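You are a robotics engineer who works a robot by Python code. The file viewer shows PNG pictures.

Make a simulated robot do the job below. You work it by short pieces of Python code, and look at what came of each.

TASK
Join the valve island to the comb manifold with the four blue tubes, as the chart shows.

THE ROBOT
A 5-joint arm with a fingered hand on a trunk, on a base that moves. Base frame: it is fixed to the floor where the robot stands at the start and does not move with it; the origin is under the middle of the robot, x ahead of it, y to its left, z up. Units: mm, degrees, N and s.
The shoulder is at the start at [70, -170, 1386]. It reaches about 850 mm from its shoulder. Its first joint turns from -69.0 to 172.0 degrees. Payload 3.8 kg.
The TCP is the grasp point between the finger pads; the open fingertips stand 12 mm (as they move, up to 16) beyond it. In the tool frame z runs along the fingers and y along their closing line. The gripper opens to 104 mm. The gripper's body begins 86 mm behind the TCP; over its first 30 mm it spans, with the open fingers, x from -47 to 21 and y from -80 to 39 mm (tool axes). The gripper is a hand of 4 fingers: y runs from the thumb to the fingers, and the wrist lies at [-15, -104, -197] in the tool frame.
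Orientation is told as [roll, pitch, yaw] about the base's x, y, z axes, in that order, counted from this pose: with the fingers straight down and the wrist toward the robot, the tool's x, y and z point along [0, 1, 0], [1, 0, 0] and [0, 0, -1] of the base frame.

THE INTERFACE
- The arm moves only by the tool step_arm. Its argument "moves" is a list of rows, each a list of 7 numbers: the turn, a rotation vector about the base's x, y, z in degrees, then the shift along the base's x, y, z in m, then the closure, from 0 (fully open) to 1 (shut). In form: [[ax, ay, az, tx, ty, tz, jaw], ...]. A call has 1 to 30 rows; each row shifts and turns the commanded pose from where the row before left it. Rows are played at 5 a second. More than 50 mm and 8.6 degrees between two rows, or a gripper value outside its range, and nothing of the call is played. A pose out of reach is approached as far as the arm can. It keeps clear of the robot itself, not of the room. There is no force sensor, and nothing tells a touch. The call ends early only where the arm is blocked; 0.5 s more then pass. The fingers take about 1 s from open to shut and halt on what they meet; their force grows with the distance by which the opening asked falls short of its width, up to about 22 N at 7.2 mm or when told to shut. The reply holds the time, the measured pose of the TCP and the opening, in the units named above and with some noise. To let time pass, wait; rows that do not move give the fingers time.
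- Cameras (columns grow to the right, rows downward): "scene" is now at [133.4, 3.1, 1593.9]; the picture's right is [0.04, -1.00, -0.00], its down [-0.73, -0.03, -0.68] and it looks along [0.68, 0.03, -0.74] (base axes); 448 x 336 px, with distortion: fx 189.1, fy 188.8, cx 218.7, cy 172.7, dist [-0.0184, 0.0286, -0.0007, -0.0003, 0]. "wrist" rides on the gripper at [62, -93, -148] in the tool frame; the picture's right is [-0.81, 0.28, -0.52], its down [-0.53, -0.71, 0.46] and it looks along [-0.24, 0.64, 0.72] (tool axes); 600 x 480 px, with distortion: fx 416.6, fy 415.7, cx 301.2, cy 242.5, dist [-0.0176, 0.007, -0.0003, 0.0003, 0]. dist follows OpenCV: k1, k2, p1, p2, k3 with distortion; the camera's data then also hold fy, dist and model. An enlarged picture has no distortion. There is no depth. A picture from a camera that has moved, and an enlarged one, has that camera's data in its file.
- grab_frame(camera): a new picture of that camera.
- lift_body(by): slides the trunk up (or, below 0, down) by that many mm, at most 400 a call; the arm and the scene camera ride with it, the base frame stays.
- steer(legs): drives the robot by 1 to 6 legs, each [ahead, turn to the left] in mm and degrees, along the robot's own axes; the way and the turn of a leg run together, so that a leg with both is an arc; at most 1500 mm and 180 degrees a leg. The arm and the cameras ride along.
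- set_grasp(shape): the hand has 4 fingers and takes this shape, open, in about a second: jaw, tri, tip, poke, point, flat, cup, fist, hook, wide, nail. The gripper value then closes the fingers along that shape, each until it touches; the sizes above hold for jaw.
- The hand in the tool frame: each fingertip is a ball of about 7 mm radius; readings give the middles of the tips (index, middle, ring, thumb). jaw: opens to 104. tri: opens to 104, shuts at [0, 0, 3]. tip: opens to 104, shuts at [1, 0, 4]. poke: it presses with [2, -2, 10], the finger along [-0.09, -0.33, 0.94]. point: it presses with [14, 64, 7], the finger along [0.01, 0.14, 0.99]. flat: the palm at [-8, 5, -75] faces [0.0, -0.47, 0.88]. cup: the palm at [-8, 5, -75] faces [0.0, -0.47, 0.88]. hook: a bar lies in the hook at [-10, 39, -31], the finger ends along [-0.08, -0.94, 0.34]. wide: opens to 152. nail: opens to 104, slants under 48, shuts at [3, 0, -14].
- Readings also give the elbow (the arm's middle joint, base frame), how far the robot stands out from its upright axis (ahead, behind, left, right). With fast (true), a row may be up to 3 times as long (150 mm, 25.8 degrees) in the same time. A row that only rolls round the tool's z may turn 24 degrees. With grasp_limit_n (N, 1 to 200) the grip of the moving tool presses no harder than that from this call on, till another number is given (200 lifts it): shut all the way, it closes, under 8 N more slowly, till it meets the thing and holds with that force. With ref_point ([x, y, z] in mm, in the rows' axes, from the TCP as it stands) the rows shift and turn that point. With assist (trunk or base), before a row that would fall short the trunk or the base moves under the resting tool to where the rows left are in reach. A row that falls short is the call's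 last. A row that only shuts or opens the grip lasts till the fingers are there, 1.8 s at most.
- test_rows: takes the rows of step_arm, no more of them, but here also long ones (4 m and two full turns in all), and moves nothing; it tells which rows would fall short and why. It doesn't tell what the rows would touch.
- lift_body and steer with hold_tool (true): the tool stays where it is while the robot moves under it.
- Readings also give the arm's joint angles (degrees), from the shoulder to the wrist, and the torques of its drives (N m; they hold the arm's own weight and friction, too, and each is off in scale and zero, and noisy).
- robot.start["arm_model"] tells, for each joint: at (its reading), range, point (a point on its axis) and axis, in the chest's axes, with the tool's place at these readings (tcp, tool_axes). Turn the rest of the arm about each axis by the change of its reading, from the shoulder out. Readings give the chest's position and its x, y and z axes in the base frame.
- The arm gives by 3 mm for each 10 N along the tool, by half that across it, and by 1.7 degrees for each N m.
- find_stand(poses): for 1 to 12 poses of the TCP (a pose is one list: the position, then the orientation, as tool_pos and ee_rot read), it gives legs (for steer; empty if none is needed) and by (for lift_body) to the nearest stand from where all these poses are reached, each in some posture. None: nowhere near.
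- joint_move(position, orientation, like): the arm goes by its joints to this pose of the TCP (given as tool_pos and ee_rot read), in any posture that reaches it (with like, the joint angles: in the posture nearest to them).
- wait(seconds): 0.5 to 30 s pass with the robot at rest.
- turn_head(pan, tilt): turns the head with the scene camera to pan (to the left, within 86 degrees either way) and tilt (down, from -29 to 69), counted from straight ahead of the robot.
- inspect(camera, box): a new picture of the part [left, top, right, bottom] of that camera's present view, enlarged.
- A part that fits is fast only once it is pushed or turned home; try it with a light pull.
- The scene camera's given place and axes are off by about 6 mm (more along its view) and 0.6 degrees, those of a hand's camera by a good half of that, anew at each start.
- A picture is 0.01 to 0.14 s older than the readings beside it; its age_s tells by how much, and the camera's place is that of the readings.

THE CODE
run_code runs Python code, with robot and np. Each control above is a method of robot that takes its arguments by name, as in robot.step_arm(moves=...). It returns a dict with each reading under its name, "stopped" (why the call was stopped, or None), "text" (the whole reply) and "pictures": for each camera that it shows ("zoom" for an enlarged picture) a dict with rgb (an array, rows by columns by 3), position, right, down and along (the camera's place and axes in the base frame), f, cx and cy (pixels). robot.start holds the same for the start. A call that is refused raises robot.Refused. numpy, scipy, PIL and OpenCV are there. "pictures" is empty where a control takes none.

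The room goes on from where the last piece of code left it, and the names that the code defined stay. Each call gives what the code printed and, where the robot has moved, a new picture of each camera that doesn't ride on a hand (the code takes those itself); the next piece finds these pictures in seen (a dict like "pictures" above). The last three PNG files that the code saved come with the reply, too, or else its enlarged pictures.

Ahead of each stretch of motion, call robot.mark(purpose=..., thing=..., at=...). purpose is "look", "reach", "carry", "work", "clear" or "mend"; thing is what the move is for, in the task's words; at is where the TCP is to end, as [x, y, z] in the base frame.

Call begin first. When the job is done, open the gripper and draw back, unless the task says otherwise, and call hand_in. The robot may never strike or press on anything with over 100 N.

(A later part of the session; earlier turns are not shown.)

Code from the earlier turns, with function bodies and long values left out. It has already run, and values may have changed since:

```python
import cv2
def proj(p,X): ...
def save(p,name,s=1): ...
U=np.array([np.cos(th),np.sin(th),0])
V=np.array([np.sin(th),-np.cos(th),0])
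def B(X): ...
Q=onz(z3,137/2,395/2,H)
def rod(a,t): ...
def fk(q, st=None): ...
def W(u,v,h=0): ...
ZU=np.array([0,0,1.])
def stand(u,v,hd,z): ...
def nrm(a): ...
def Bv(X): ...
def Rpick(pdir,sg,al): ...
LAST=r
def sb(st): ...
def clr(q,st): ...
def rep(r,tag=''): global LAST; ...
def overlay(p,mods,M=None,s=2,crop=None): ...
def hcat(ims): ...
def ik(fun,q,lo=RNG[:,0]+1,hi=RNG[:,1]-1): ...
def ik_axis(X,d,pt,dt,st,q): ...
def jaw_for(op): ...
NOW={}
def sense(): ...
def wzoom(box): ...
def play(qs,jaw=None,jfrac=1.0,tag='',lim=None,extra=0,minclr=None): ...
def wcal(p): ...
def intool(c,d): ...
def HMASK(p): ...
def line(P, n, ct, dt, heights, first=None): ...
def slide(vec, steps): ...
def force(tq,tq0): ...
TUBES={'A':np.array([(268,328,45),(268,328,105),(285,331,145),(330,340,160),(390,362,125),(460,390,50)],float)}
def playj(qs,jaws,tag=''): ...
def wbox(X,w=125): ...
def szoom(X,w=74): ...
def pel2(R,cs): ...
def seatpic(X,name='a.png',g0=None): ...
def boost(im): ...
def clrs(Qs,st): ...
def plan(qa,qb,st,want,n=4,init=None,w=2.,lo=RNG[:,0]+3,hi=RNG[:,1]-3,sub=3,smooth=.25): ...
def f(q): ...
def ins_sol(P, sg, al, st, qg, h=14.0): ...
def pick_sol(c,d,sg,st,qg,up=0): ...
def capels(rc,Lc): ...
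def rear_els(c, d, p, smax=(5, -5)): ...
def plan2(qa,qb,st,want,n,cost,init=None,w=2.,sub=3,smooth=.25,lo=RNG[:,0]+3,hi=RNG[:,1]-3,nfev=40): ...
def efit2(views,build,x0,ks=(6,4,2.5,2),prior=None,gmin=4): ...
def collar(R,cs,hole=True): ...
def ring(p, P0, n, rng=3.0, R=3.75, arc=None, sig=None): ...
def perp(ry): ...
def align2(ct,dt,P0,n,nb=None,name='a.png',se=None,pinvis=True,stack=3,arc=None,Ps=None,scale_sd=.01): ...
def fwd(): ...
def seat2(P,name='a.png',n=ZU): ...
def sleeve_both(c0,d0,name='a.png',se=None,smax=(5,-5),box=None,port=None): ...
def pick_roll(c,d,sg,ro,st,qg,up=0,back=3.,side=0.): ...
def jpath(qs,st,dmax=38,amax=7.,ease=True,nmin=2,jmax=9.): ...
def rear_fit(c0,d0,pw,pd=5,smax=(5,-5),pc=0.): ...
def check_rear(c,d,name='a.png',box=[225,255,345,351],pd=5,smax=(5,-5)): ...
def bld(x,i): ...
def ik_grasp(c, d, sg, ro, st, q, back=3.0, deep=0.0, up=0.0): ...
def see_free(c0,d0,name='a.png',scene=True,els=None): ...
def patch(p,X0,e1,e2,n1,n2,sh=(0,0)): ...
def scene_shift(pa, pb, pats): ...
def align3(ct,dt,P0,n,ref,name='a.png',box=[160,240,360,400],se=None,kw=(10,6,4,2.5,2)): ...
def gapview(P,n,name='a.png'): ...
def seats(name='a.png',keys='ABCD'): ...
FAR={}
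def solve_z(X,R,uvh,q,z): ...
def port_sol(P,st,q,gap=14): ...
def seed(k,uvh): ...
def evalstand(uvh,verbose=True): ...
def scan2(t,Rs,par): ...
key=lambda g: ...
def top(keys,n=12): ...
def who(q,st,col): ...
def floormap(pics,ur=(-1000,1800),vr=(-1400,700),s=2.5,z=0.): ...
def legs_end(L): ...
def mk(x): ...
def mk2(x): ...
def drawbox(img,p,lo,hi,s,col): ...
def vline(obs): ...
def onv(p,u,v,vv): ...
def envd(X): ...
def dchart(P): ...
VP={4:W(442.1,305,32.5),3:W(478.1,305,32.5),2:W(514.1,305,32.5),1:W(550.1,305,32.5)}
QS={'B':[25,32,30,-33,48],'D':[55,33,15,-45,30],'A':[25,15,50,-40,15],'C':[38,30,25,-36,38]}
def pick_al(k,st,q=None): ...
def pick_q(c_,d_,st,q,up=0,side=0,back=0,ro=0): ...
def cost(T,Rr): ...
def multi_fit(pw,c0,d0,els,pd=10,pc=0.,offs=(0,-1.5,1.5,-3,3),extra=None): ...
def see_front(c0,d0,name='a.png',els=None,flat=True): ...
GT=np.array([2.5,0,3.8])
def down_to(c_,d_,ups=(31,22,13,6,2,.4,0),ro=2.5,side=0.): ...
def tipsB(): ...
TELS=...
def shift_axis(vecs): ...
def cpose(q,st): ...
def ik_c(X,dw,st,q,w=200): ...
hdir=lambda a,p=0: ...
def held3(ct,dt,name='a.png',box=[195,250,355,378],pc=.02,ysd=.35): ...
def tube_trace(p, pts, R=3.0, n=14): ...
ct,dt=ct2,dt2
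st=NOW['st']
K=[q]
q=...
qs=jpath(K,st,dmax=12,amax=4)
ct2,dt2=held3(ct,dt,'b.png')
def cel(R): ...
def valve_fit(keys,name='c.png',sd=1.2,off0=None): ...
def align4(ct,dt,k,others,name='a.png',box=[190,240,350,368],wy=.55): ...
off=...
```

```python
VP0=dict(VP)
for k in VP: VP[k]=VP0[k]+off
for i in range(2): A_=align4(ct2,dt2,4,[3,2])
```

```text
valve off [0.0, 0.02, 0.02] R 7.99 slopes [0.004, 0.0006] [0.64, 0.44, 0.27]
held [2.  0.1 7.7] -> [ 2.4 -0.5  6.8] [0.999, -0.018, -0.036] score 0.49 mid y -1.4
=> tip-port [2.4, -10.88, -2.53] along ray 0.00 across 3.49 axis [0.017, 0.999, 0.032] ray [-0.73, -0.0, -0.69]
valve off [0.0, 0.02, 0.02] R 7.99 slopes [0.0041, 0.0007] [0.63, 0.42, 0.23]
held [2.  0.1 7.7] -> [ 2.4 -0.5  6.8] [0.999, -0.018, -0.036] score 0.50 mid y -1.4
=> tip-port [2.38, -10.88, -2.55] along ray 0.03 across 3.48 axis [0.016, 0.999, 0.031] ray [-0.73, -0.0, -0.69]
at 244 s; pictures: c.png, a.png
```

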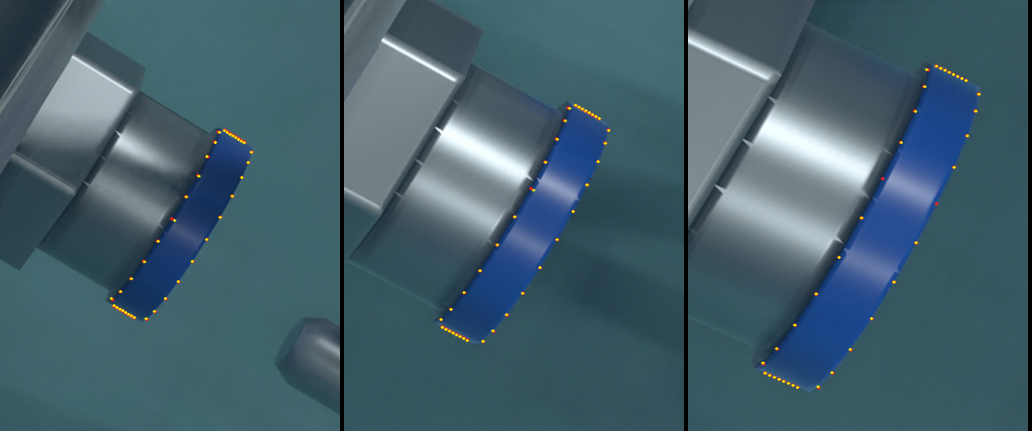

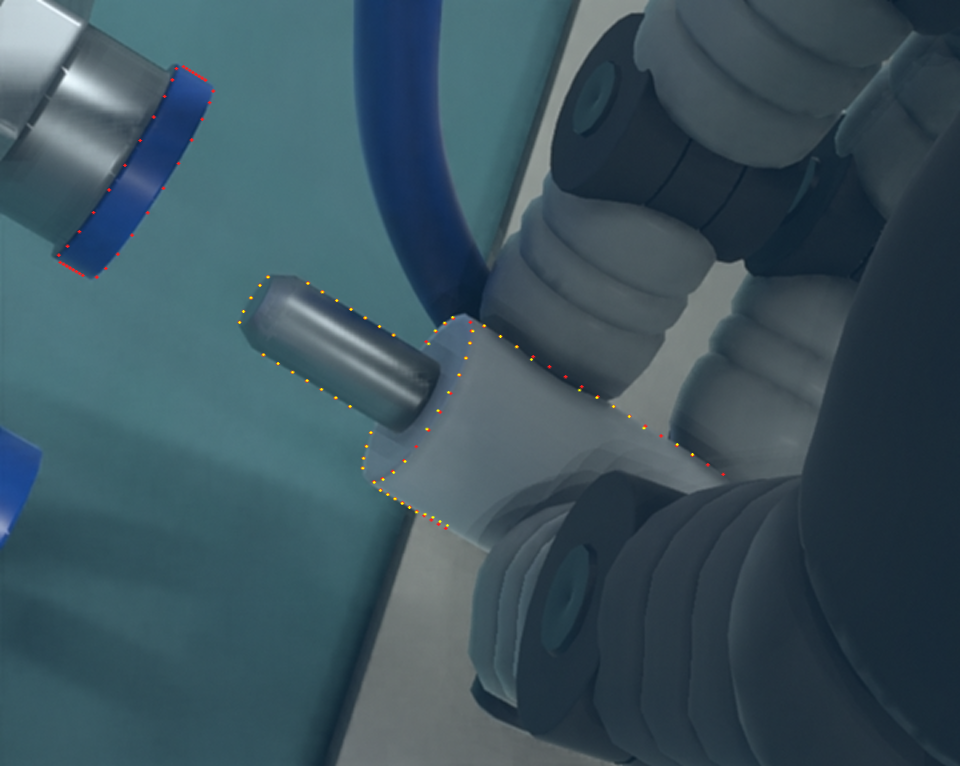

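```python
ct,dt=A_['ct'],A_['dt']
r=play(line(A_['Pj'],-V,ct,dt,[8.5,5.5,3.2,2.2],first=2)); TQ0=np.array(LAST['joint torques'])
for i in range(2): A_=align4(ct,dt,4,[3,2],box=[205,250,335,354])
```

```text
rows 4 clear [ 52.3 267.3  19.4  27.3 123.8 111.5  72.8]
 t=245.0 stop None tcpB [442.6 273.1  41.8] open 7.4 q [-10.2  41.   65.7 -88.5 122.7] st [ 816.  -247.2  -53.  1474.1] fk-err [-0.5  0.1  0.8] 0.10
   off target (B) [ 0.1  0.2 -0. ]
valve off [0.1, 0.69, 0.67] R 7.98 slopes [0.0037, 0.0001] [0.55, 0.57, 0.36]
held [ 2.  -0.2  7.1] -> [ 2.3 -0.6  6.5] [1.0, -0.016, -0.026] score 0.36 mid y -1.4
=> tip-port [0.18, -2.84, -0.8] along ray 0.43 across 0.70 axis [-0.002, 1.0, -0.01] ray [-0.72, -0.0, -0.69]
valve off [0.1, 0.69, 0.68] R 7.98 slopes [0.0037, 0.0002] [0.52, 0.54, 0.37]
held [ 2.  -0.3  7.1] -> [ 2.3 -0.6  6.5] [1.0, -0.016, -0.025] score 0.36 mid y -1.4
=> tip-port [0.17, -2.84, -0.8] along ray 0.43 across 0.70 axis [-0.003, 1.0, -0.011] ray [-0.72, 0.0, -0.69]
at 245 s; pictures: scene, c.png, a.png
```

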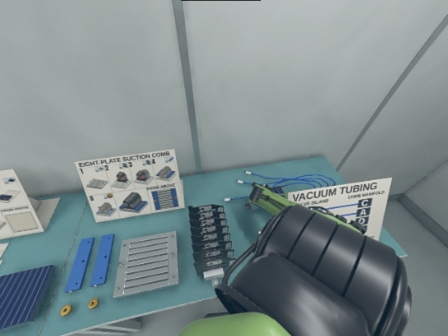

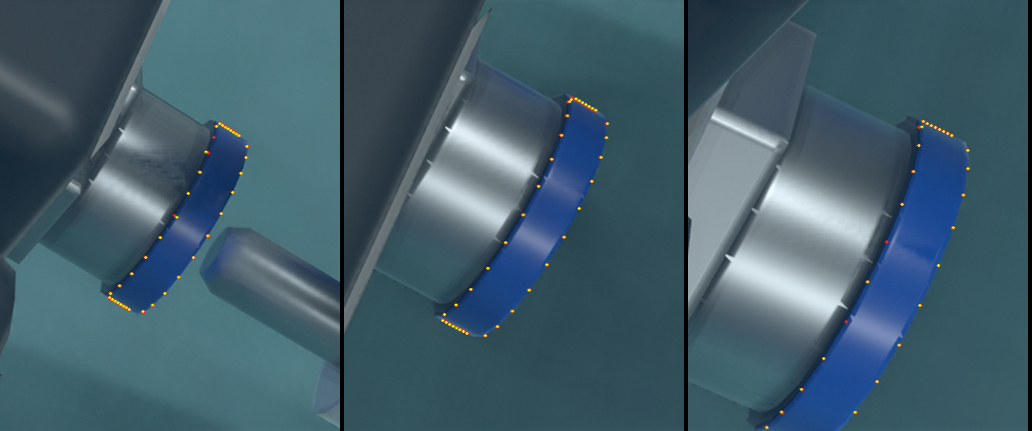

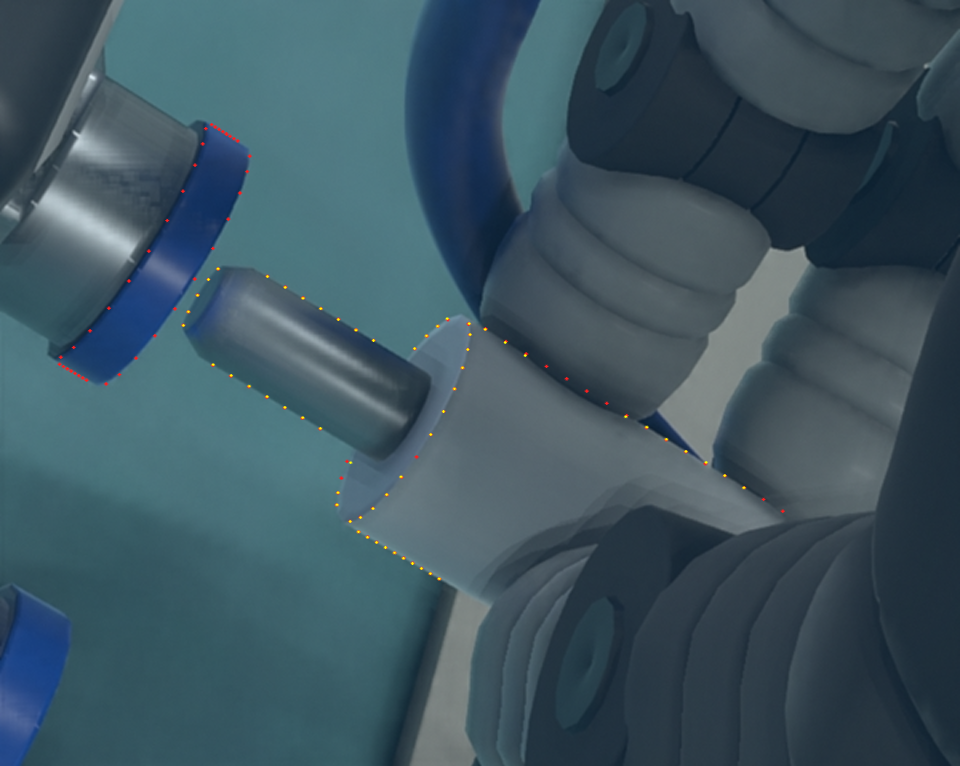

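```python
robot.mark(purpose='work',thing='press the blue tube from B into valve port 4',at=[float(x) for x in NOW['t']+V*17])
ct,dt=A_['ct'],A_['dt']; t_0=NOW['t'].copy()
r=play(line(A_['Pj'],-V,ct,dt,[2,.5,-1.5,-4],first=1)); print('force',force(LAST['joint torques'],TQ0),'moved',Bv(Q+NOW['t']-t_0),LAST['fingertips'])
def vgap(k,ct,dt,name='a.png',w=120):
    u,v=proj(wcal(NOW['w']),VP[k]-V*12); zs=[wzoom([int(u-w/2),int(v-w*.4),int(u+w/2),int(v+w*.4)]) for _ in range(2)]; pw=wcal(zs[0]); pw['rgb']=np.mean([z['rgb'] for z in zs],0).astype(np.uint8); pw['mask']=HMASK(pw); pw['ks']=1.6
    ry=nrm(VP[k]-pw['position']); Aw=perp(ry)
    y_,M2,e2=efit2([pw],lambda x,i:([('rim',8,-3,-70,70,11),('rim',8,0,-70,70,11),('side',8,-2.4,-.6,8)],VP[k]+x@Aw,-V),[0,0],ks=(10,6,3,2)); P=VP[k]+y_@Aw
    els=[e for e in TELS if e[1]>5]; c0=NOW['t']+NOW['R']@ct; d0=NOW['R']@dt
    sc,c1,d1,M=multi_fit(pw,c0,d0,els,pd=15,offs=(0,-1.5,-3,-4.5,-6,1.5),extra=lambda a,b:[((a-P)@nrm(ry-V*(ry@V)))*3])
    a,b=intool(c1,d1); f=c1+14*d1-P
    print('gap %.2f'%(-f@V),'face off',Bv(Q+f).round(2).tolist(),'axis',Bv(Q+d1).round(3).tolist(),'held',a,'score %.2f'%sc,e2)
    im=overlay(pw,[(els,c1,d1),(cel(8),P,-V)],None,1.1); save(hcat([im,np.clip((cv2.resize(pw['rgb'],im.shape[1::-1]).astype(float)-20)*1.5,0,255).astype(np.uint8)]),name); return a,b,-f@V
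a,b,g=vgap(4,ct,dt)
```

```text
rows 4 clear [ 54.5 262.1  19.   21.3 122.3 113.5  67. ]
 t=246.1 stop None tcpB [441.4 278.6  42.1] open 7.4 q [ -9.1  41.1  64.4 -87.7 122.2] st [ 814.5 -248.2  -53.  1473. ] fk-err [-0.8 -0.  -0.5] 0.13
   off target (B) [-0.7 -1.1 -0.3]
force [-0.5 -1.5  0.3] moved [-1.   5.6  0.2] [[7.8, 8.6, 3.6], [-10.2, 10.6, 3.7], [-25.4, -4.5, -65.1], [-0.5, -11.3, 2.9]]
gap 10.57 face off [-0.11, -10.57, 0.02] axis [0.009, 1.0, -0.008] held [ 1.8 -0.7  6.4] score 0.43 [0.75]
at 246 s; pictures: scene, a.png
```

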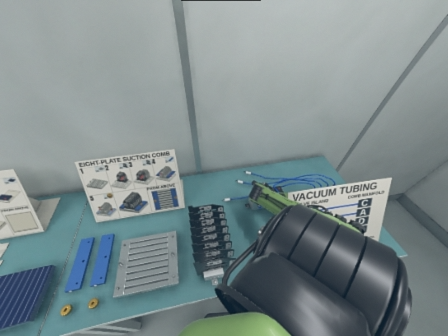

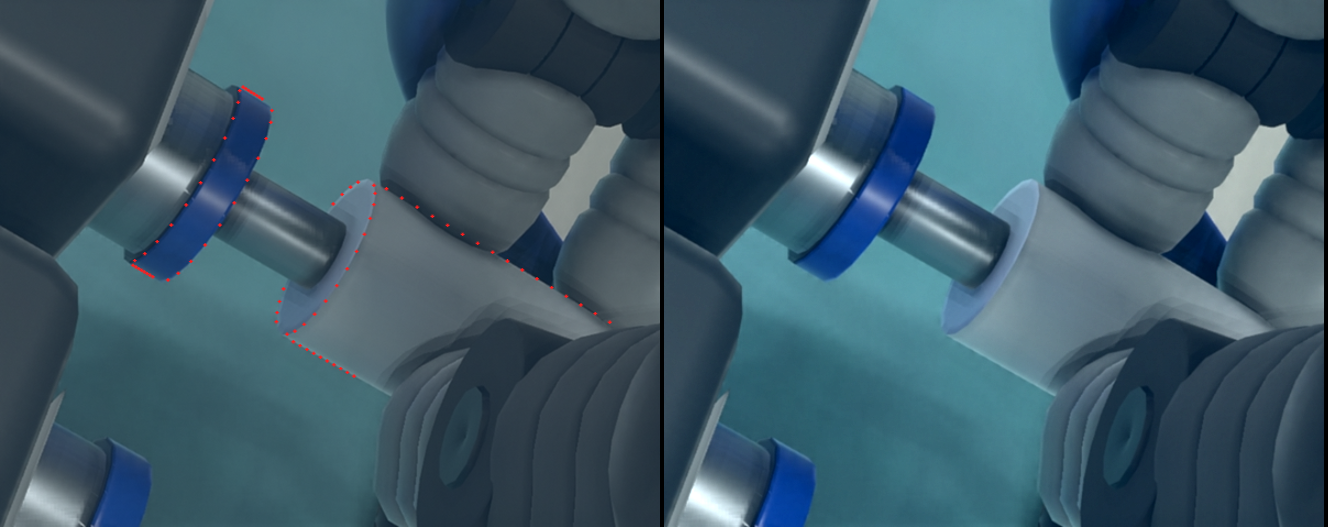

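```python
ct,dt=a,b; t_0=NOW['t'].copy()
r=play(slide(V*8,[.25,.55,.82,1]),lim=200); print('force',force(LAST['joint torques'],TQ0),'moved',Bv(Q+NOW['t']-t_0),LAST['fingertips'])
a,b,g=vgap(4,ct,dt)
```

```text
rows 4 clear [ 54.1 254.1  17.6  13.9 120.4 115.1  59.8]
 t=247.0 stop None tcpB [439.6 283.2  42.4] open 6.3 q [ -7.7  41.2  62.6 -87.  121.3] st [ 814.1 -248.   -53.  1472.9] fk-err [ 0.2 -1.5 -0.6] 0.05
   off target (B) [-1.1 -2.3  0.3]
force [-0.2 -5.7  1.4] moved [-1.   5.8  0. ] [[6.6, 9.0, 3.1], [-8.9, 10.3, 3.9], [-25.4, -4.5, -65.1], [-2.1, -11.9, 3.8]]
gap 6.31 face off [-0.11, -6.31, 0.33] axis [0.05, 0.999, 0.005] held [ 1.1 -0.8  6.2] score 0.43 [0.71]
at 247 s; pictures: scene, a.png
```

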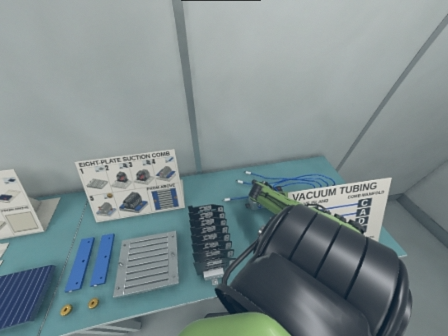

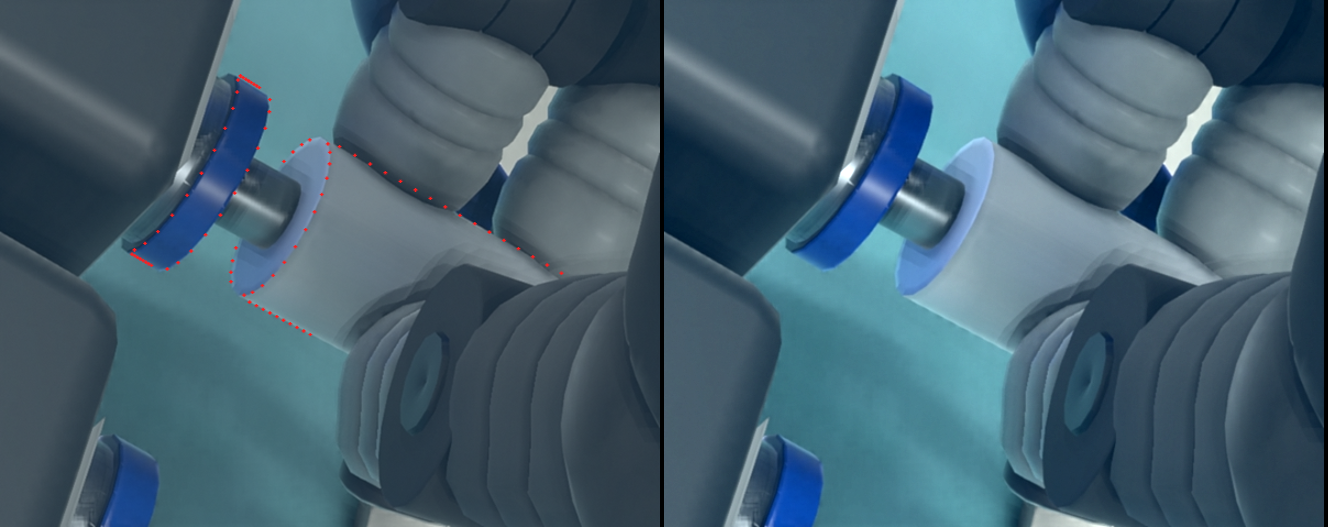

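```python
ct,dt=a,b; t_0=NOW['t'].copy(); qs=slide(V*9+U*2.6,[.25,.55,.82,1]); print(who(qs[-1],NOW['st'],3))
r=play(qs,extra=1); print('force',force(LAST['joint torques'],TQ0),'moved',Bv(Q+NOW['t']-t_0),LAST['fingertips'])
a,b,g=vgap(4,ct,dt)
```

```text
[(9, 7, [489.0, 299.0, 94.0]), (18, 13, [419.0, 299.0, 56.0]), (11, 16, [488.0, 295.0, 77.0])]
rows 5 clear [ 54.4 246.6  17.4   7.2 120.1 116.6  54. ]
 t=248.2 stop None tcpB [441.5 290.5  43.9] open 6.2 q [ -5.7  41.1  60.6 -86.4 120.2] st [ 814.5 -250.3  -53.  1474.4] fk-err [ 0.4  0.3 -0.6] 0.10
   off target (B) [-0.7 -2.1  1.1]
force [-2.7 -9.   0.8] moved [1.9 7.  0.9] [[6.6, 9.0, 3.1], [-8.9, 10.3, 3.9], [-25.4, -4.5, -65.1], [-1.7, -10.6, 1.8]]
gap 4.74 face off [7.61, -4.74, 8.36] axis [0.605, 0.588, 0.537] held [ 1.1 -0.1  7.7] score 0.50 [2.27]
at 248 s; pictures: scene, a.png
```

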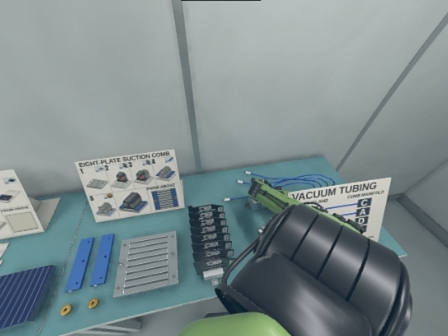

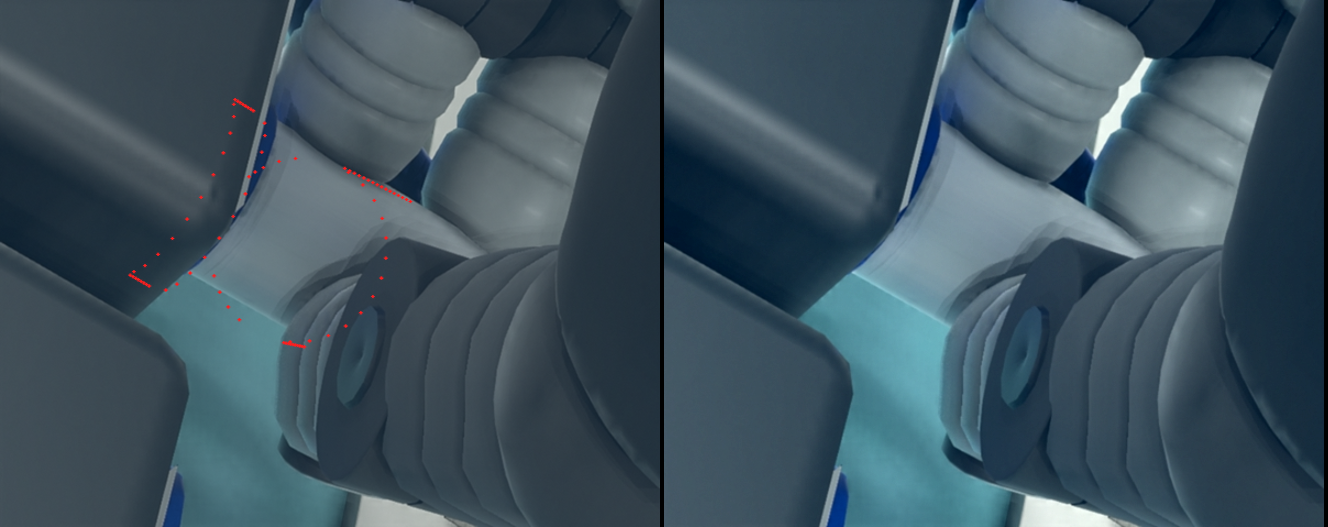

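```python
t_0=NOW['t'].copy()
r=play(slide(V*3.2,[.5,1]),extra=1); print('force',force(LAST['joint torques'],TQ0),'moved',Bv(Q+NOW['t']-t_0),LAST['fingertips'])
def vpic(k,name='a.png',w=90):
    u,v=proj(wcal(NOW['w']),VP[k]-V*8); g=wzoom([int(u-w/2),int(v-w*.4),int(u+w/2),int(v+w*.4)]); save(np.clip((g['rgb'].astype(float)-20)*1.6,0,255).astype(np.uint8),name,1.5)
vpic(4)
```

```text
rows 3 clear [ 55.7 244.7  18.5   6.1 120.5 118.4  52.6]
 t=248.8 stop None tcpB [441.1 292.4  42.4] open 6.3 q [ -5.2  41.1  59.7 -85.8 119.9] st [ 815.  -251.6  -53.  1474.2] fk-err [-0.4  1.4 -0.3] 0.09
   off target (B) [-0.4 -2.6 -1.3]
force [ -1.3 -13.5   3. ] moved [-0.4  0.6 -1.3] [[6.6, 9.0, 3.1], [-8.9, 10.3, 3.9], [-25.4, -4.5, -65.1], [-3.4, -11.4, 1.9]]
at 249 s; pictures: scene, a.png
```

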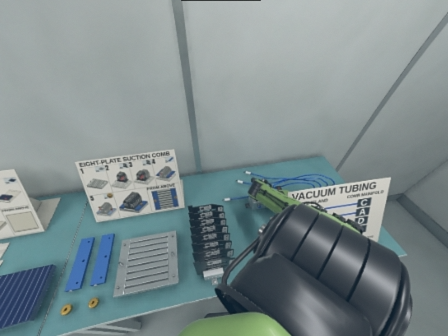

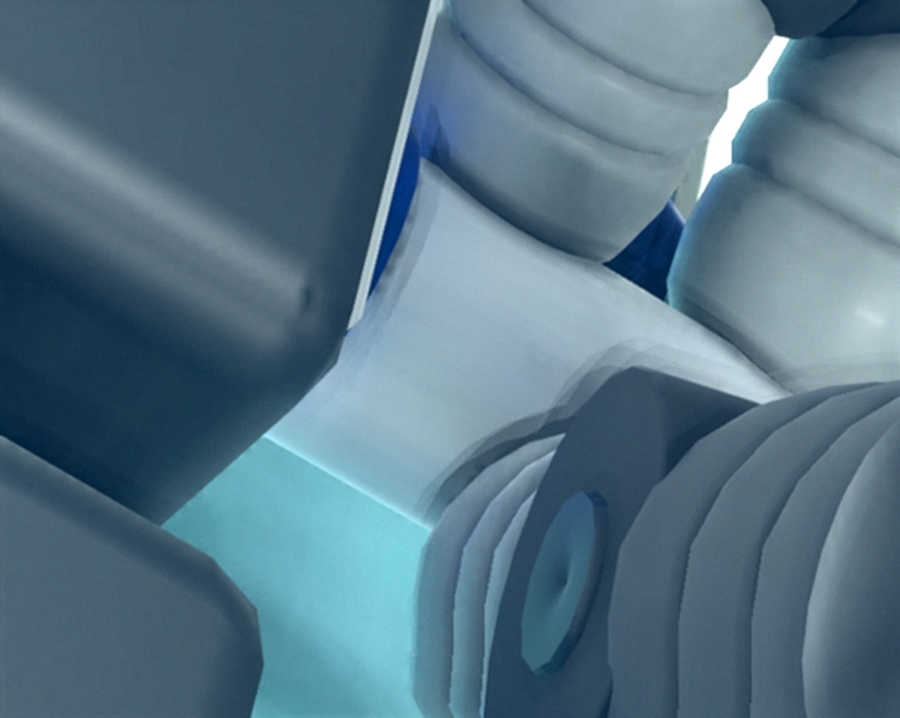

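```python
robot.mark(purpose='work',thing='light pull on the blue tube in valve port 4',at=[float(x) for x in NOW['t']-V*6])
t_0=NOW['t'].copy()
r=play(slide(-V*10-U*1.2,[.3,.65,.9,1]),extra=1); print('force',force(LAST['joint torques'],TQ0),'moved',Bv(Q+NOW['t']-t_0),LAST['fingertips'])
vpic(4)
```

```text
rows 5 clear [ 54.1 250.5  18.3  11.3 120.1 116.7  57.3]
 t=250.0 stop None tcpB [441.9 289.7  42.2] open 6.3 q [ -7.   41.2  62.1 -86.5 120.9] st [ 814.3 -249.   -52.9 1474.3] fk-err [-0.5  0.8  1.1] 0.17
   off target (B) [1.7 7.9 0.5]
force [-2.8 -0.4 -0.2] moved [ 0.6 -2.1  0.5] [[7.0, 9.8, 3.4], [-8.9, 10.3, 3.9], [-25.4, -4.5, -65.1], [-0.5, -11.4, 2.2]]
at 250 s; pictures: scene, a.png
```

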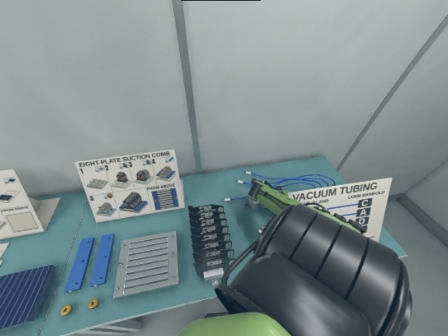

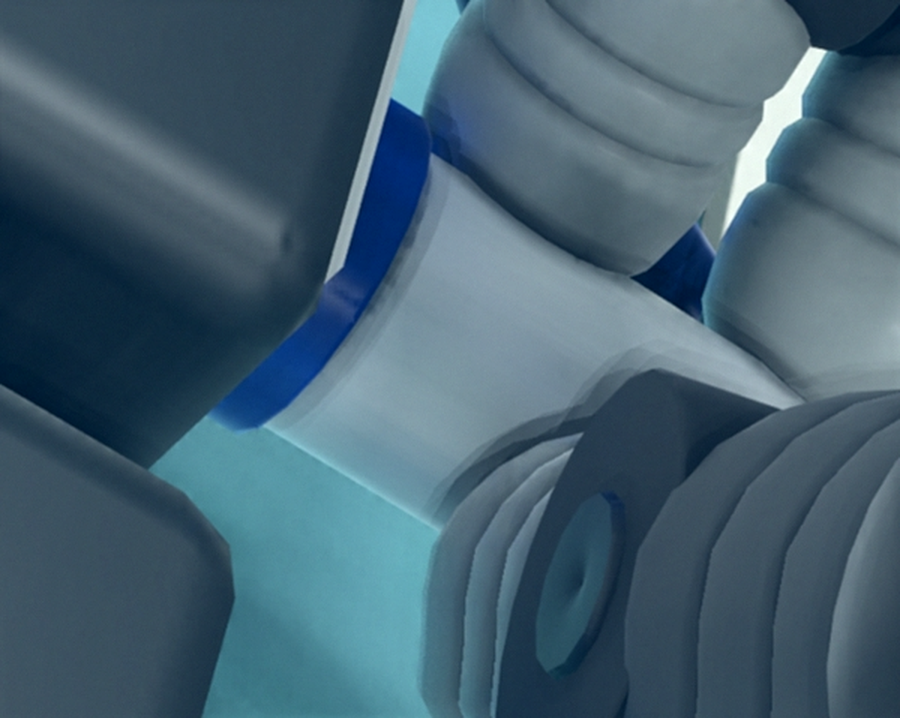

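```python
t_0=NOW['t'].copy()
r=play(slide(-V*3.2,[.5,1]),extra=1); print('force',force(LAST['joint torques'],TQ0),'moved',Bv(Q+NOW['t']-t_0),LAST['fingertips'])
vpic(4)
```

```text
rows 3 clear [ 54.9 252.9  18.1  12.8 121.2 116.5  58.9]
 t=250.7 stop None tcpB [443.4 289.   43.1] open 6.3 q [ -7.5  41.3  62.8 -86.7 121.3] st [ 814.2 -246.5  -53.  1473.4] fk-err [-1.1 -2.   0.3] 0.19
   off target (B) [-0.1  3.   0.5]
force [-3.2  4.6 -0.6] moved [-0.1 -0.3  0.6] [[8.4, 10.1, 3.0], [-8.9, 10.3, 3.9], [-25.4, -4.5, -65.1], [-0.6, -11.0, 3.3]]
at 251 s; pictures: scene, a.png
```

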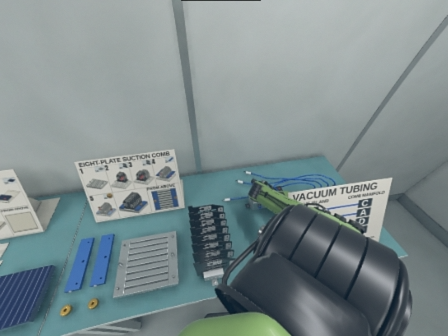

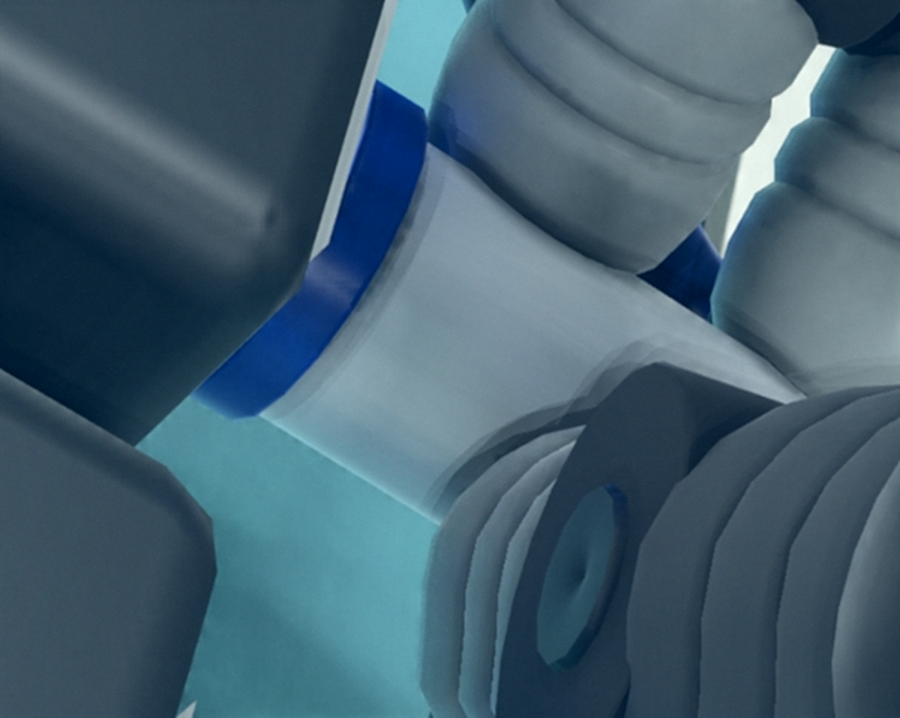

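```python
robot.mark(purpose='clear',thing='blue tube in valve port 4',at=[float(x) for x in W(462,285,135)])
def withdraw(vecs,jaws):
    q=NOW['q']; st=NOW['st']; tf,Rf,_=fk(q,st); qs=[]
    for vec in vecs:
        q,e=ik_axis(tf+Rf@GT+vec,Rf[:,0],GT,np.array([1.,0,0]),st,q); qs.append(q)
    return playj(qs,jaws)
J22=jaw_for(22)
r=withdraw([V*2,V*2.5,V*1.5+ZU*2,ZU*10+U*2-V*1,ZU*28+U*6-V*4,ZU*52+U*12-V*6,ZU*78+U*17-V*5,ZU*93+U*20-V*4,ZU*98+U*21-V*4],[1,jaw_for(14)]+[J22]*7)
save(NOW['w'],'a.png',2); save(szoom(W(450,420,40),130),'b.png',2.5)
```

```text
rows 9 clear [ 55.3 249.6  17.6   9.3 120.9 116.8  55.7]
 t=253.5 stop None tcpB [464.5 283.2 139.8] open 23.5 q [ -13.4   47.3   85.3 -109.4  122.5] st [ 814.6 -247.5  -53.  1473.4] fk-err [-0.7 -1.   0.7] 0.11
   off target (B) [ 0.6 -1.8 -0.5]
at 254 s; pictures: scene, a.png, b.png
```

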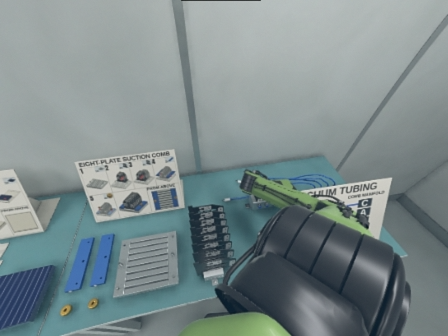

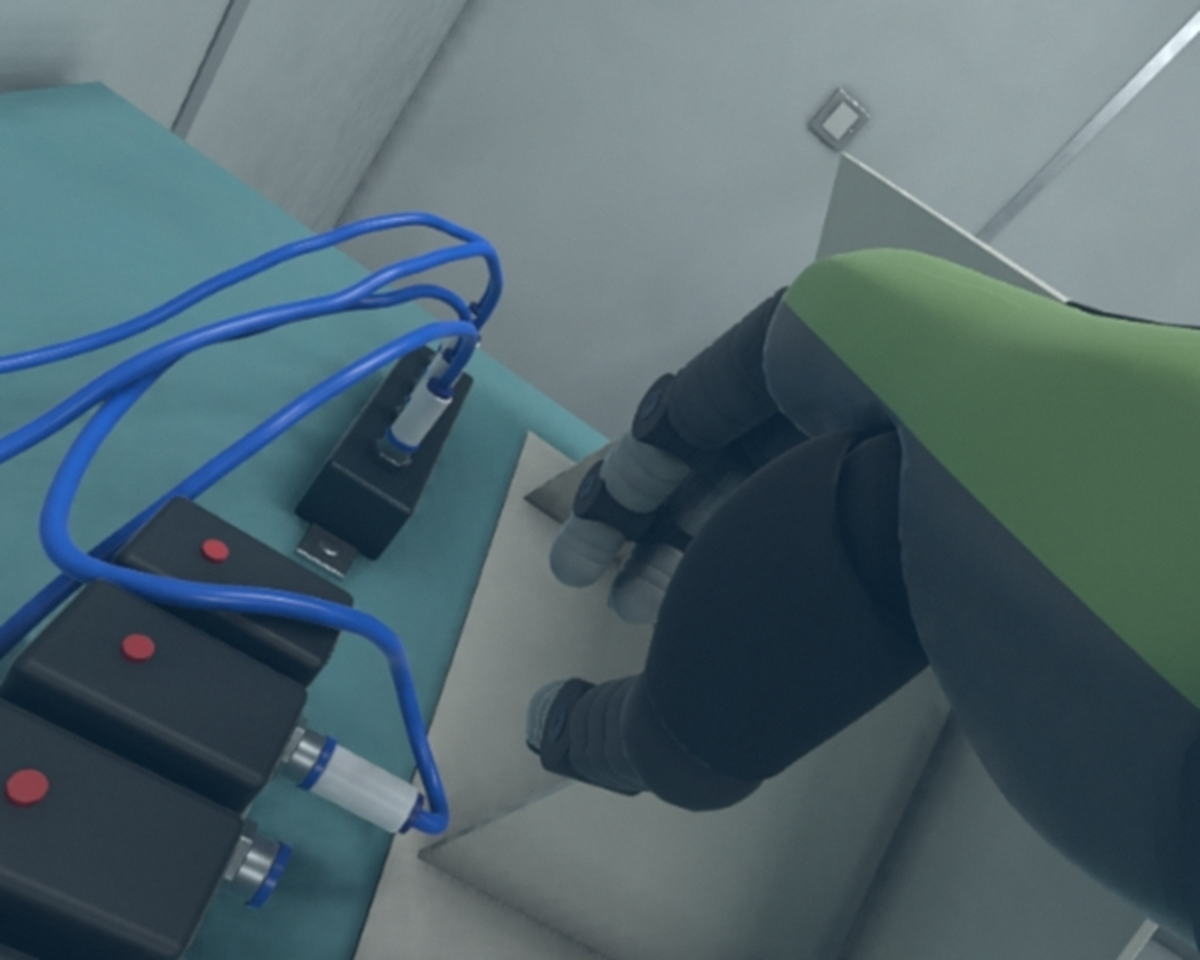

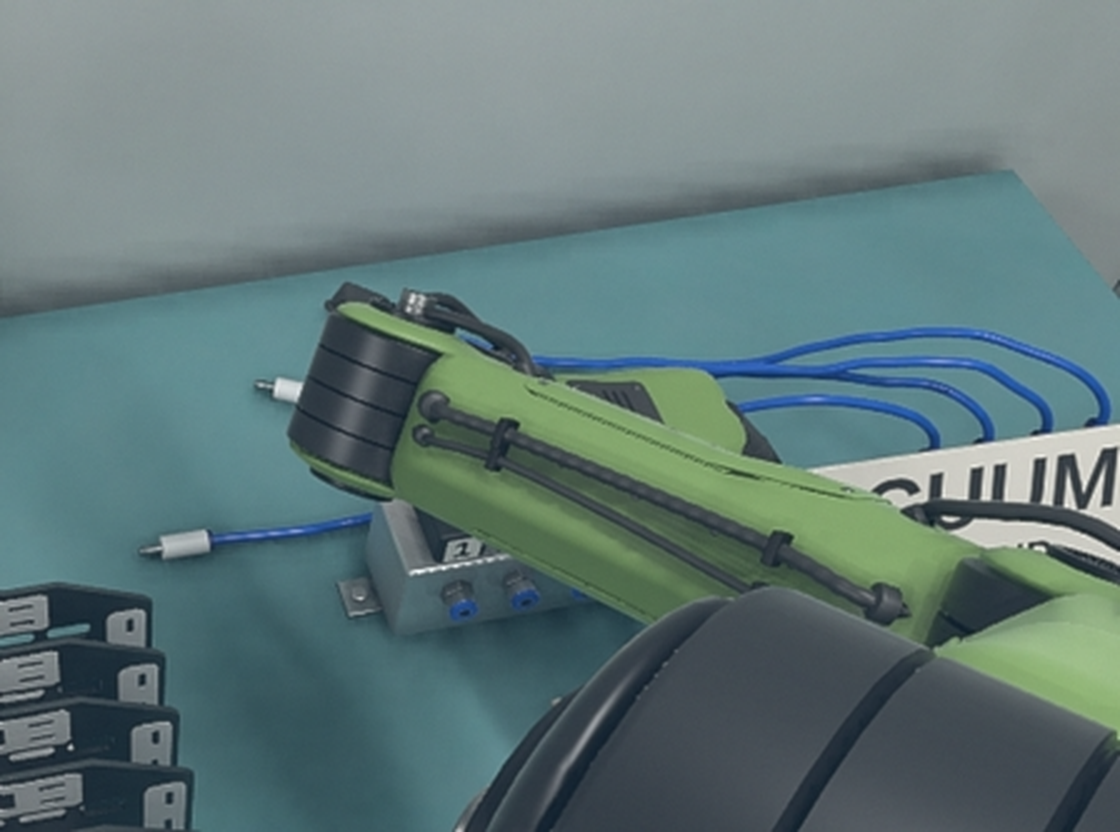

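```python
TUBES['B']=np.array([(232,328,45),(232,328,100),(255,345,125),(330,385,105),(420,405,85),(465,395,85),(458,360,90),(446,320,88),(430,285,55),(436,255,32)],float)
TUBES['C']=np.array([(196,328,45),(196,328,105),(215,338,138),(270,358,135),(350,395,105),(450,440,45),(540,480,-5)],float)
u0,v0,hd0,z0=sb(NOW['st']); print(u0,v0,hd0,z0)
def solve_z2(k,uvh,al=0.):
    best=None
    for q,z in ((QS[k],1300),([45,32,40,-55,35],1300)):
        q,z,e=solve_z(FAR[k][0]+[0,0,2.3],rod(FAR[k][1],np.radians(0))@Rpick(FAR[k][1],1,al),uvh,np.array(q,float),z)
        if best is None or e<best[2]-.05: best=(q,z,e)
    return best
for f_ in (0,40,80):
  for hd in (-58,-61,-64,-67,-70,-73):
    a=np.radians(-(hd0+hd)/2); uvh=np.array([u0+f_*np.cos(a),v0+f_*np.sin(a),hd]); q,z,e=solve_z2('D',uvh); st=stand(*uvh,z)
    o=''
    for z2 in (1420,1470):
        s2=stand(*uvh,z2); qp,ep,ro=port_sol(VP[3],s2,np.array([-5,40,80,-95,115.]),10); o+=' | z%d e%.0f ro %.0f q6 %.0f chart %.0f'%(z2,ep,ro,qp[3],clr(qp,s2)[2])
    print(f_,uvh.round(),'e %.1f z %.0f'%(e,z),q.round(),clr(q,st).round()[[1,2,3,5]],o)
```

```text
814.5514474784173 -247.51322289544686 -52.986406139710326 1473.4
0 [ 815. -248.  -58.] e 9.2 z 1297 [ 57.  41.   5. -36.  33.] [ 26.  73.  90. 136.]  | z1420 e0 ro -12 q6 -100 chart 30 | z1470 e0 ro -7 q6 -90 chart 27
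0 [ 815. -248.  -61.] e 3.9 z 1287 [ 59.  39.   5. -37.  30.] [ 26.  65.  90. 138.]  | z1420 e0 ro -8 q6 -99 chart 26 | z1470 e0 ro -4 q6 -89 chart 25
0 [ 815. -248.  -64.] e 0.0 z 1278 [ 60.  36.   7. -39.  29.] [ 26.  54.  88. 136.]  | z1420 e0 ro -5 q6 -99 chart 22 | z1470 e0 ro -2 q6 -88 chart 18
0 [ 815. -248.  -67.] e 0.0 z 1262 [ 58.  33.  18. -47.  29.] [ 26.  36.  82. 117.]  | z1420 e0 ro -2 q6 -98 chart 17 | z1470 e0 ro 1 q6 -88 chart 10
0 [ 815. -248.  -70.] e 0.0 z 1213 [ 57.  31.  31. -58.  28.] [26. 20. 69. 85.]  | z1420 e0 ro 1 q6 -97 chart 9 | z1470 e0 ro 4 q6 -87 chart 3
0 [ 815. -248.  -73.] e 4.0 z 1140 [ 61.  29.  40. -70.  25.] [28. 13. 41. 66.]  | z1420 e0 ro 4 q6 -96 chart 0 | z1470 e0 ro 7 q6 -86 chart -5
40 [ 837. -215.  -58.] e 16.0 z 1360 [ 47.  40.   5. -29.  39.] [ 27. 100.  92. 137.]  | z1420 e0 ro -15 q6 -101 chart 31 | z1470 e0 ro -10 q6 -91 chart 29
40 [ 836. -214.  -61.] e 11.1 z 1351 [ 50.  38.   5. -30.  36.] [ 27.  92.  93. 142.]  | z1420 e0 ro -11 q6 -100 chart 30 | z1470 e0 ro -7 q6 -90 chart 27
40 [ 835. -213.  -64.] e 6.3 z 1343 [ 53.  36.   5. -31.  33.] [ 26.  84.  94. 146.]  | z1420 e0 ro -8 q6 -99 chart 26 | z1470 e0 ro -4 q6 -89 chart 25
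40 [ 835. -213.  -67.] e 1.6 z 1334 [ 56.  33.   5. -32.  30.] [ 26.  76.  93. 149.]  | z1420 e0 ro -5 q6 -98 chart 22 | z1470 e0 ro -1 q6 -88 chart 18
40 [ 834. -212.  -70.] e 0.0 z 1326 [ 54.  31.  13. -38.  30.] [ 26.  56.  89. 143.]  | z1420 e0 ro -2 q6 -98 chart 17 | z1470 e0 ro 1 q6 -88 chart 10
40 [ 833. -212.  -73.] e 0.0 z 1301 [ 50.  28.  27. -47.  30.] [ 26.  33.  81. 118.]  | z1420 e0 ro 1 q6 -97 chart 9 | z1470 e0 ro 4 q6 -87 chart 3
80 [ 860. -182.  -58.] e 20.3 z 1406 [ 40.  40.   5. -22.  43.] [ 29. 121.  88. 137.]  | z1420 e0 ro -17 q6 -101 chart 31 | z1470 e0 ro -12 q6 -90 chart 30
80 [ 858. -180.  -61.] e 15.8 z 1400 [ 43.  38.   5. -24.  40.] [ 28. 114.  90. 142.]  | z1420 e0 ro -14 q6 -100 chart 30 | z1470 e0 ro -9 q6 -90 chart 29
80 [ 856. -179.  -64.] e 11.3 z 1394 [ 46.  35.   5. -25.  37.] [ 27. 107.  92. 147.]  | z1420 e0 ro -11 q6 -99 chart 29 | z1470 e0 ro -7 q6 -89 chart 26
80 [ 855. -178.  -67.] e 6.9 z 1387 [ 48.  33.   5. -26.  34.] [ 27. 100.  94. 151.]  | z1420 e0 ro -8 q6 -99 chart 26 | z1470 e0 ro -4 q6 -88 chart 24
80 [ 853. -177.  -70.] e 2.6 z 1380 [ 51.  31.   5. -27.  31.] [ 26.  93.  95. 155.]  | z1420 e0 ro -5 q6 -98 chart 22 | z1470 e0 ro -1 q6 -88 chart 17
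80 [ 851. -176.  -73.] e 0.0 z 1374 [ 50.  28.  11. -31.  30.] [ 26.  76.  94. 153.]  | z1420 e0 ro -2 q6 -97 chart 17 | z1470 e0 ro 2 q6 -87 chart 10
at 254 s; pictures: none, as the robot has not moved
```

```python
st=NOW['st']; stD=stand(u0,v0,-67,1265); qD,e,al=pick_q(*FAR['D'],stD,[58,33,18,-47,29],ro=2.5); print(qD,al)
qm,e,al=pick_q(FAR['D'][0]+U*25-V*65,FAR['D'][1],stD,qD,up=85); print(qm,e,al,clr(qm,stD).round(),B(fk(qm,st)[0]))
print('turn',np.array([clr(qm,stand(u0,v0,h_,z0)) for h_ in np.linspace(hd0,-67,6)]).min(0).round(),'lower',np.array([clr(qm,stand(u0,v0,-67,z_)) for z_ in np.linspace(z0,1265,8)]).min(0).round())
def cost(T,Rr): return np.r_[np.diff(T,axis=0).ravel()*.1,np.diff(T,2,axis=0).ravel()*.1]
K=plan2(NOW['q'],qm,st,[60,50,40,50,45,45,40],3,cost); qs=jpath(K,st,dmax=46,amax=8.2,jmax=10)
for q in qs: t,R,_=fk(q,st); print(q.round(),B(t).round(),clr(q,st).round())
```

```text
[ 51.7  33.4  27.1 -48.9  32.2] -0.13453326377210634
[ 38.7  35.7  69.2 -86.1  32.9] 2.0000000257667557e-06 -9.107207017449154 [ 97.  87.   7.  90. 283.  97.  86.] [735.3 536.8 297.1]
turn [306.  45. 116. 239. 390. 142. 245.] lower [ 97.  87.   7.  90. 283.  97.  86.]
[ -11.   47.   85. -109.  119.] [475. 295. 145.] [154. 248.  43.  62. 201. 139.  63.]
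[  -7.   47.   85. -109.  111.] [497. 319. 155.] [165. 229.  69.  67. 223. 147.  72.]
[  -1.   47.   84. -108.  101.] [525. 348. 169.] [181. 208.  88.  83. 252. 163.  90.]
[   5.   46.   83. -107.   92.] [553. 377. 184.] [197. 190.  97. 101. 283. 166. 116.]
[  10.   45.   82. -105.   83.] [580. 403. 199.] [210. 175. 100. 120. 316. 162. 142.]
[  15.   44.   80. -102.   74.] [607. 428. 215.] [225. 156. 102. 143. 352. 147. 174.]
[  20.   42.   78. -100.   65.] [633. 452. 231.] [239. 130. 108. 173. 389. 139. 209.]
[ 25.  41.  76. -97.  57.] [659. 475. 247.] [255. 106. 118. 206. 427. 136. 246.]
[ 30.  39.  74. -93.  49.] [685. 496. 263.] [271.  84. 131. 241. 457. 139. 284.]
[ 34.  37.  72. -90.  41.] [710. 517. 280.] [288.  64. 146. 278. 471. 146. 323.]
[ 37.  36.  70. -87.  35.] [728. 531. 292.] [301.  51. 159. 296. 483. 145. 342.]
[ 39.  36.  69. -86.  33.] [735. 537. 297.] [306.  45. 164. 299. 488. 142. 346.]
at 254 s; pictures: none, as the robot has not moved
```

```python
for hd,z_ in ((-67,1265),(-66,1275),(-65,1283),(-64.5,1290)):
    s_=stand(u0,v0,hd,z_); o=''
    for up,ro in ((0,2.5),(0,0),(20,0),(36,0),(36,-3)):
        q,e,al=pick_q(*FAR['D'],s_,qD,up=up,ro=ro); o+=' | up%d ro%.0f: e%.1f al %.1f q4 %.0f chart %.0f'%(up,ro,e,al,q[2],clr(q,s_)[2])
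    print(hd,z_,o)
stD=stand(u0,v0,-65.5,1278); qh,e,al=pick_q(*FAR['D'],stD,qD,up=36,ro=-2); print(qh,clr(qh,stD).round())
sts=[stand(u0,v0,h_,z0) for h_ in np.linspace(hd0,-65.5,4)]+[stand(u0,v0,-65.5,z_) for z_ in np.linspace(z0,1278,4)[1:]]
want=np.array([45,35,35,45,45,40,35])
qm,e=ik(lambda q:np.r_[(q-qh)*.15,np.maximum(want-np.array([clr(q,s_) for s_ in sts]),0).ravel()],qh); print(qm,np.array([clr(qm,s_) for s_ in sts]).min(0).round(),B(fk(qm,st)[0]),B(fk(qm,stD)[0]))
```

```text
-67 1265  | up0 ro2: e0.0 al -0.1 q4 27 chart 30 | up0 ro0: e0.0 al 0.4 q4 15 chart 38 | up20 ro0: e0.0 al -1.3 q4 26 chart 32 | up36 ro0: e0.0 al -2.1 q4 30 chart 29 | up36 ro-3: e0.0 al -1.2 q4 18 chart 40
-66 1275  | up0 ro2: e0.0 al -0.3 q4 24 chart 34 | up0 ro0: e0.7 al 1.2 q4 8 chart 49 | up20 ro0: e0.0 al -1.5 q4 23 chart 37 | up36 ro0: e0.0 al -2.5 q4 28 chart 33 | up36 ro-3: e0.0 al -1.2 q4 14 chart 49
-65 1283  | up0 ro2: e0.0 al -0.5 q4 21 chart 38 | up0 ro0: e2.2 al 0.7 q4 8 chart 53 | up20 ro0: e0.0 al -1.8 q4 20 chart 42 | up36 ro0: e0.0 al -3.0 q4 27 chart 37 | up36 ro-3: e0.0 al -0.3 q4 7 chart 64
-64.5 1290  | up0 ro2: e0.0 al -0.2 q4 18 chart 43 | up0 ro0: e3.8 al 0.5 q4 8 chart 55 | up20 ro0: e0.0 al -1.5 q4 17 chart 48 | up36 ro0: e0.0 al -3.0 q4 25 chart 41 | up36 ro-3: e1.3 al -0.6 q4 7 chart 67
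[ 58.6  35.3  20.  -52.7  27.7] [ 48.  25.  43. 120. 284. 133.  72.]
[ 66.7  34.5  12.1 -76.1  27.1] [ 45.  35.  68.  84. 261. 144.  35.] [717.6 520.5 243.3] [553.5 481.3  47.9]
at 254 s; pictures: none, as the robot has not moved
```

```python
robot.mark(purpose='reach',thing='free end of the blue tube from comb port D',at=[float(x) for x in FAR['D'][0]])
stD=stand(u0,v0,-66,1275); qh,e,al=pick_q(*FAR['D'],stD,qD,up=36,ro=-1)
sts=[stand(u0,v0,h_,z0) for h_ in np.linspace(hd0,-66,4)]+[stand(u0,v0,-66,z_) for z_ in np.linspace(z0,1275,4)[1:]]
want=np.array([80,38,42,45,45,40,55])
qm,e=ik(lambda q:np.r_[(q-qh)*.15,np.maximum(want-np.array([clr(q,s_) for s_ in sts]),0).ravel()],qh); cm=np.array([clr(qm,s_) for s_ in sts]).min(0); print(qm,cm.round(),B(fk(qm,st)[0]),B(fk(qm,stD)[0]))
K=plan2(NOW['q'],qm,st,[60,50,40,50,45,45,40],3,cost); qs=jpath(K,st,dmax=46,amax=8.2,jmax=10)
r=play(qs,jaw_for(27),minclr=np.array([50,30,30,40,40,40,30]))
if r and cm.min()>30:
    r=robot.steer(legs=[[0,float(-66-sb(NOW['st'])[2])]]); rep(r); sense()
    print(clr(NOW['q'],np.r_[NOW['st'][:3],1275]).round())
    save(NOW['w'],'a.png',2)
```

```text
[ 67.5  36.2  17.9 -86.   28.3] [ 80.  38.  59.  84. 249. 166.  55.] [706.4 515.7 282.6] [537.3 471.8  84.2]
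rows 13 clear [152.2  37.7  44.9  60.1 197.6 138.3  61.6]
 t=257.1 stop None tcpB [706.8 514.9 282.3] open 27.5 q [ 67.   36.2  19.  -86.7  28.6] st [ 814.7 -247.6  -53.  1473.4] fk-err [-0.1 -0.7  0.9] 0.14
   off target (B) [-0.3 -0.7  0.2]
 t=258.5 stop None tcpB [537.5 471.9 282.5] open 27.5 q [ 67.1  36.2  18.8 -86.5  28.5] st [ 815.5 -246.3  -66.  1472.4] fk-err [ 1.  -0.7 -0.4] 0.17
[ 81.  86.  58.  85. 251. 163.  56.]
at 258 s; pictures: scene, a.png
```

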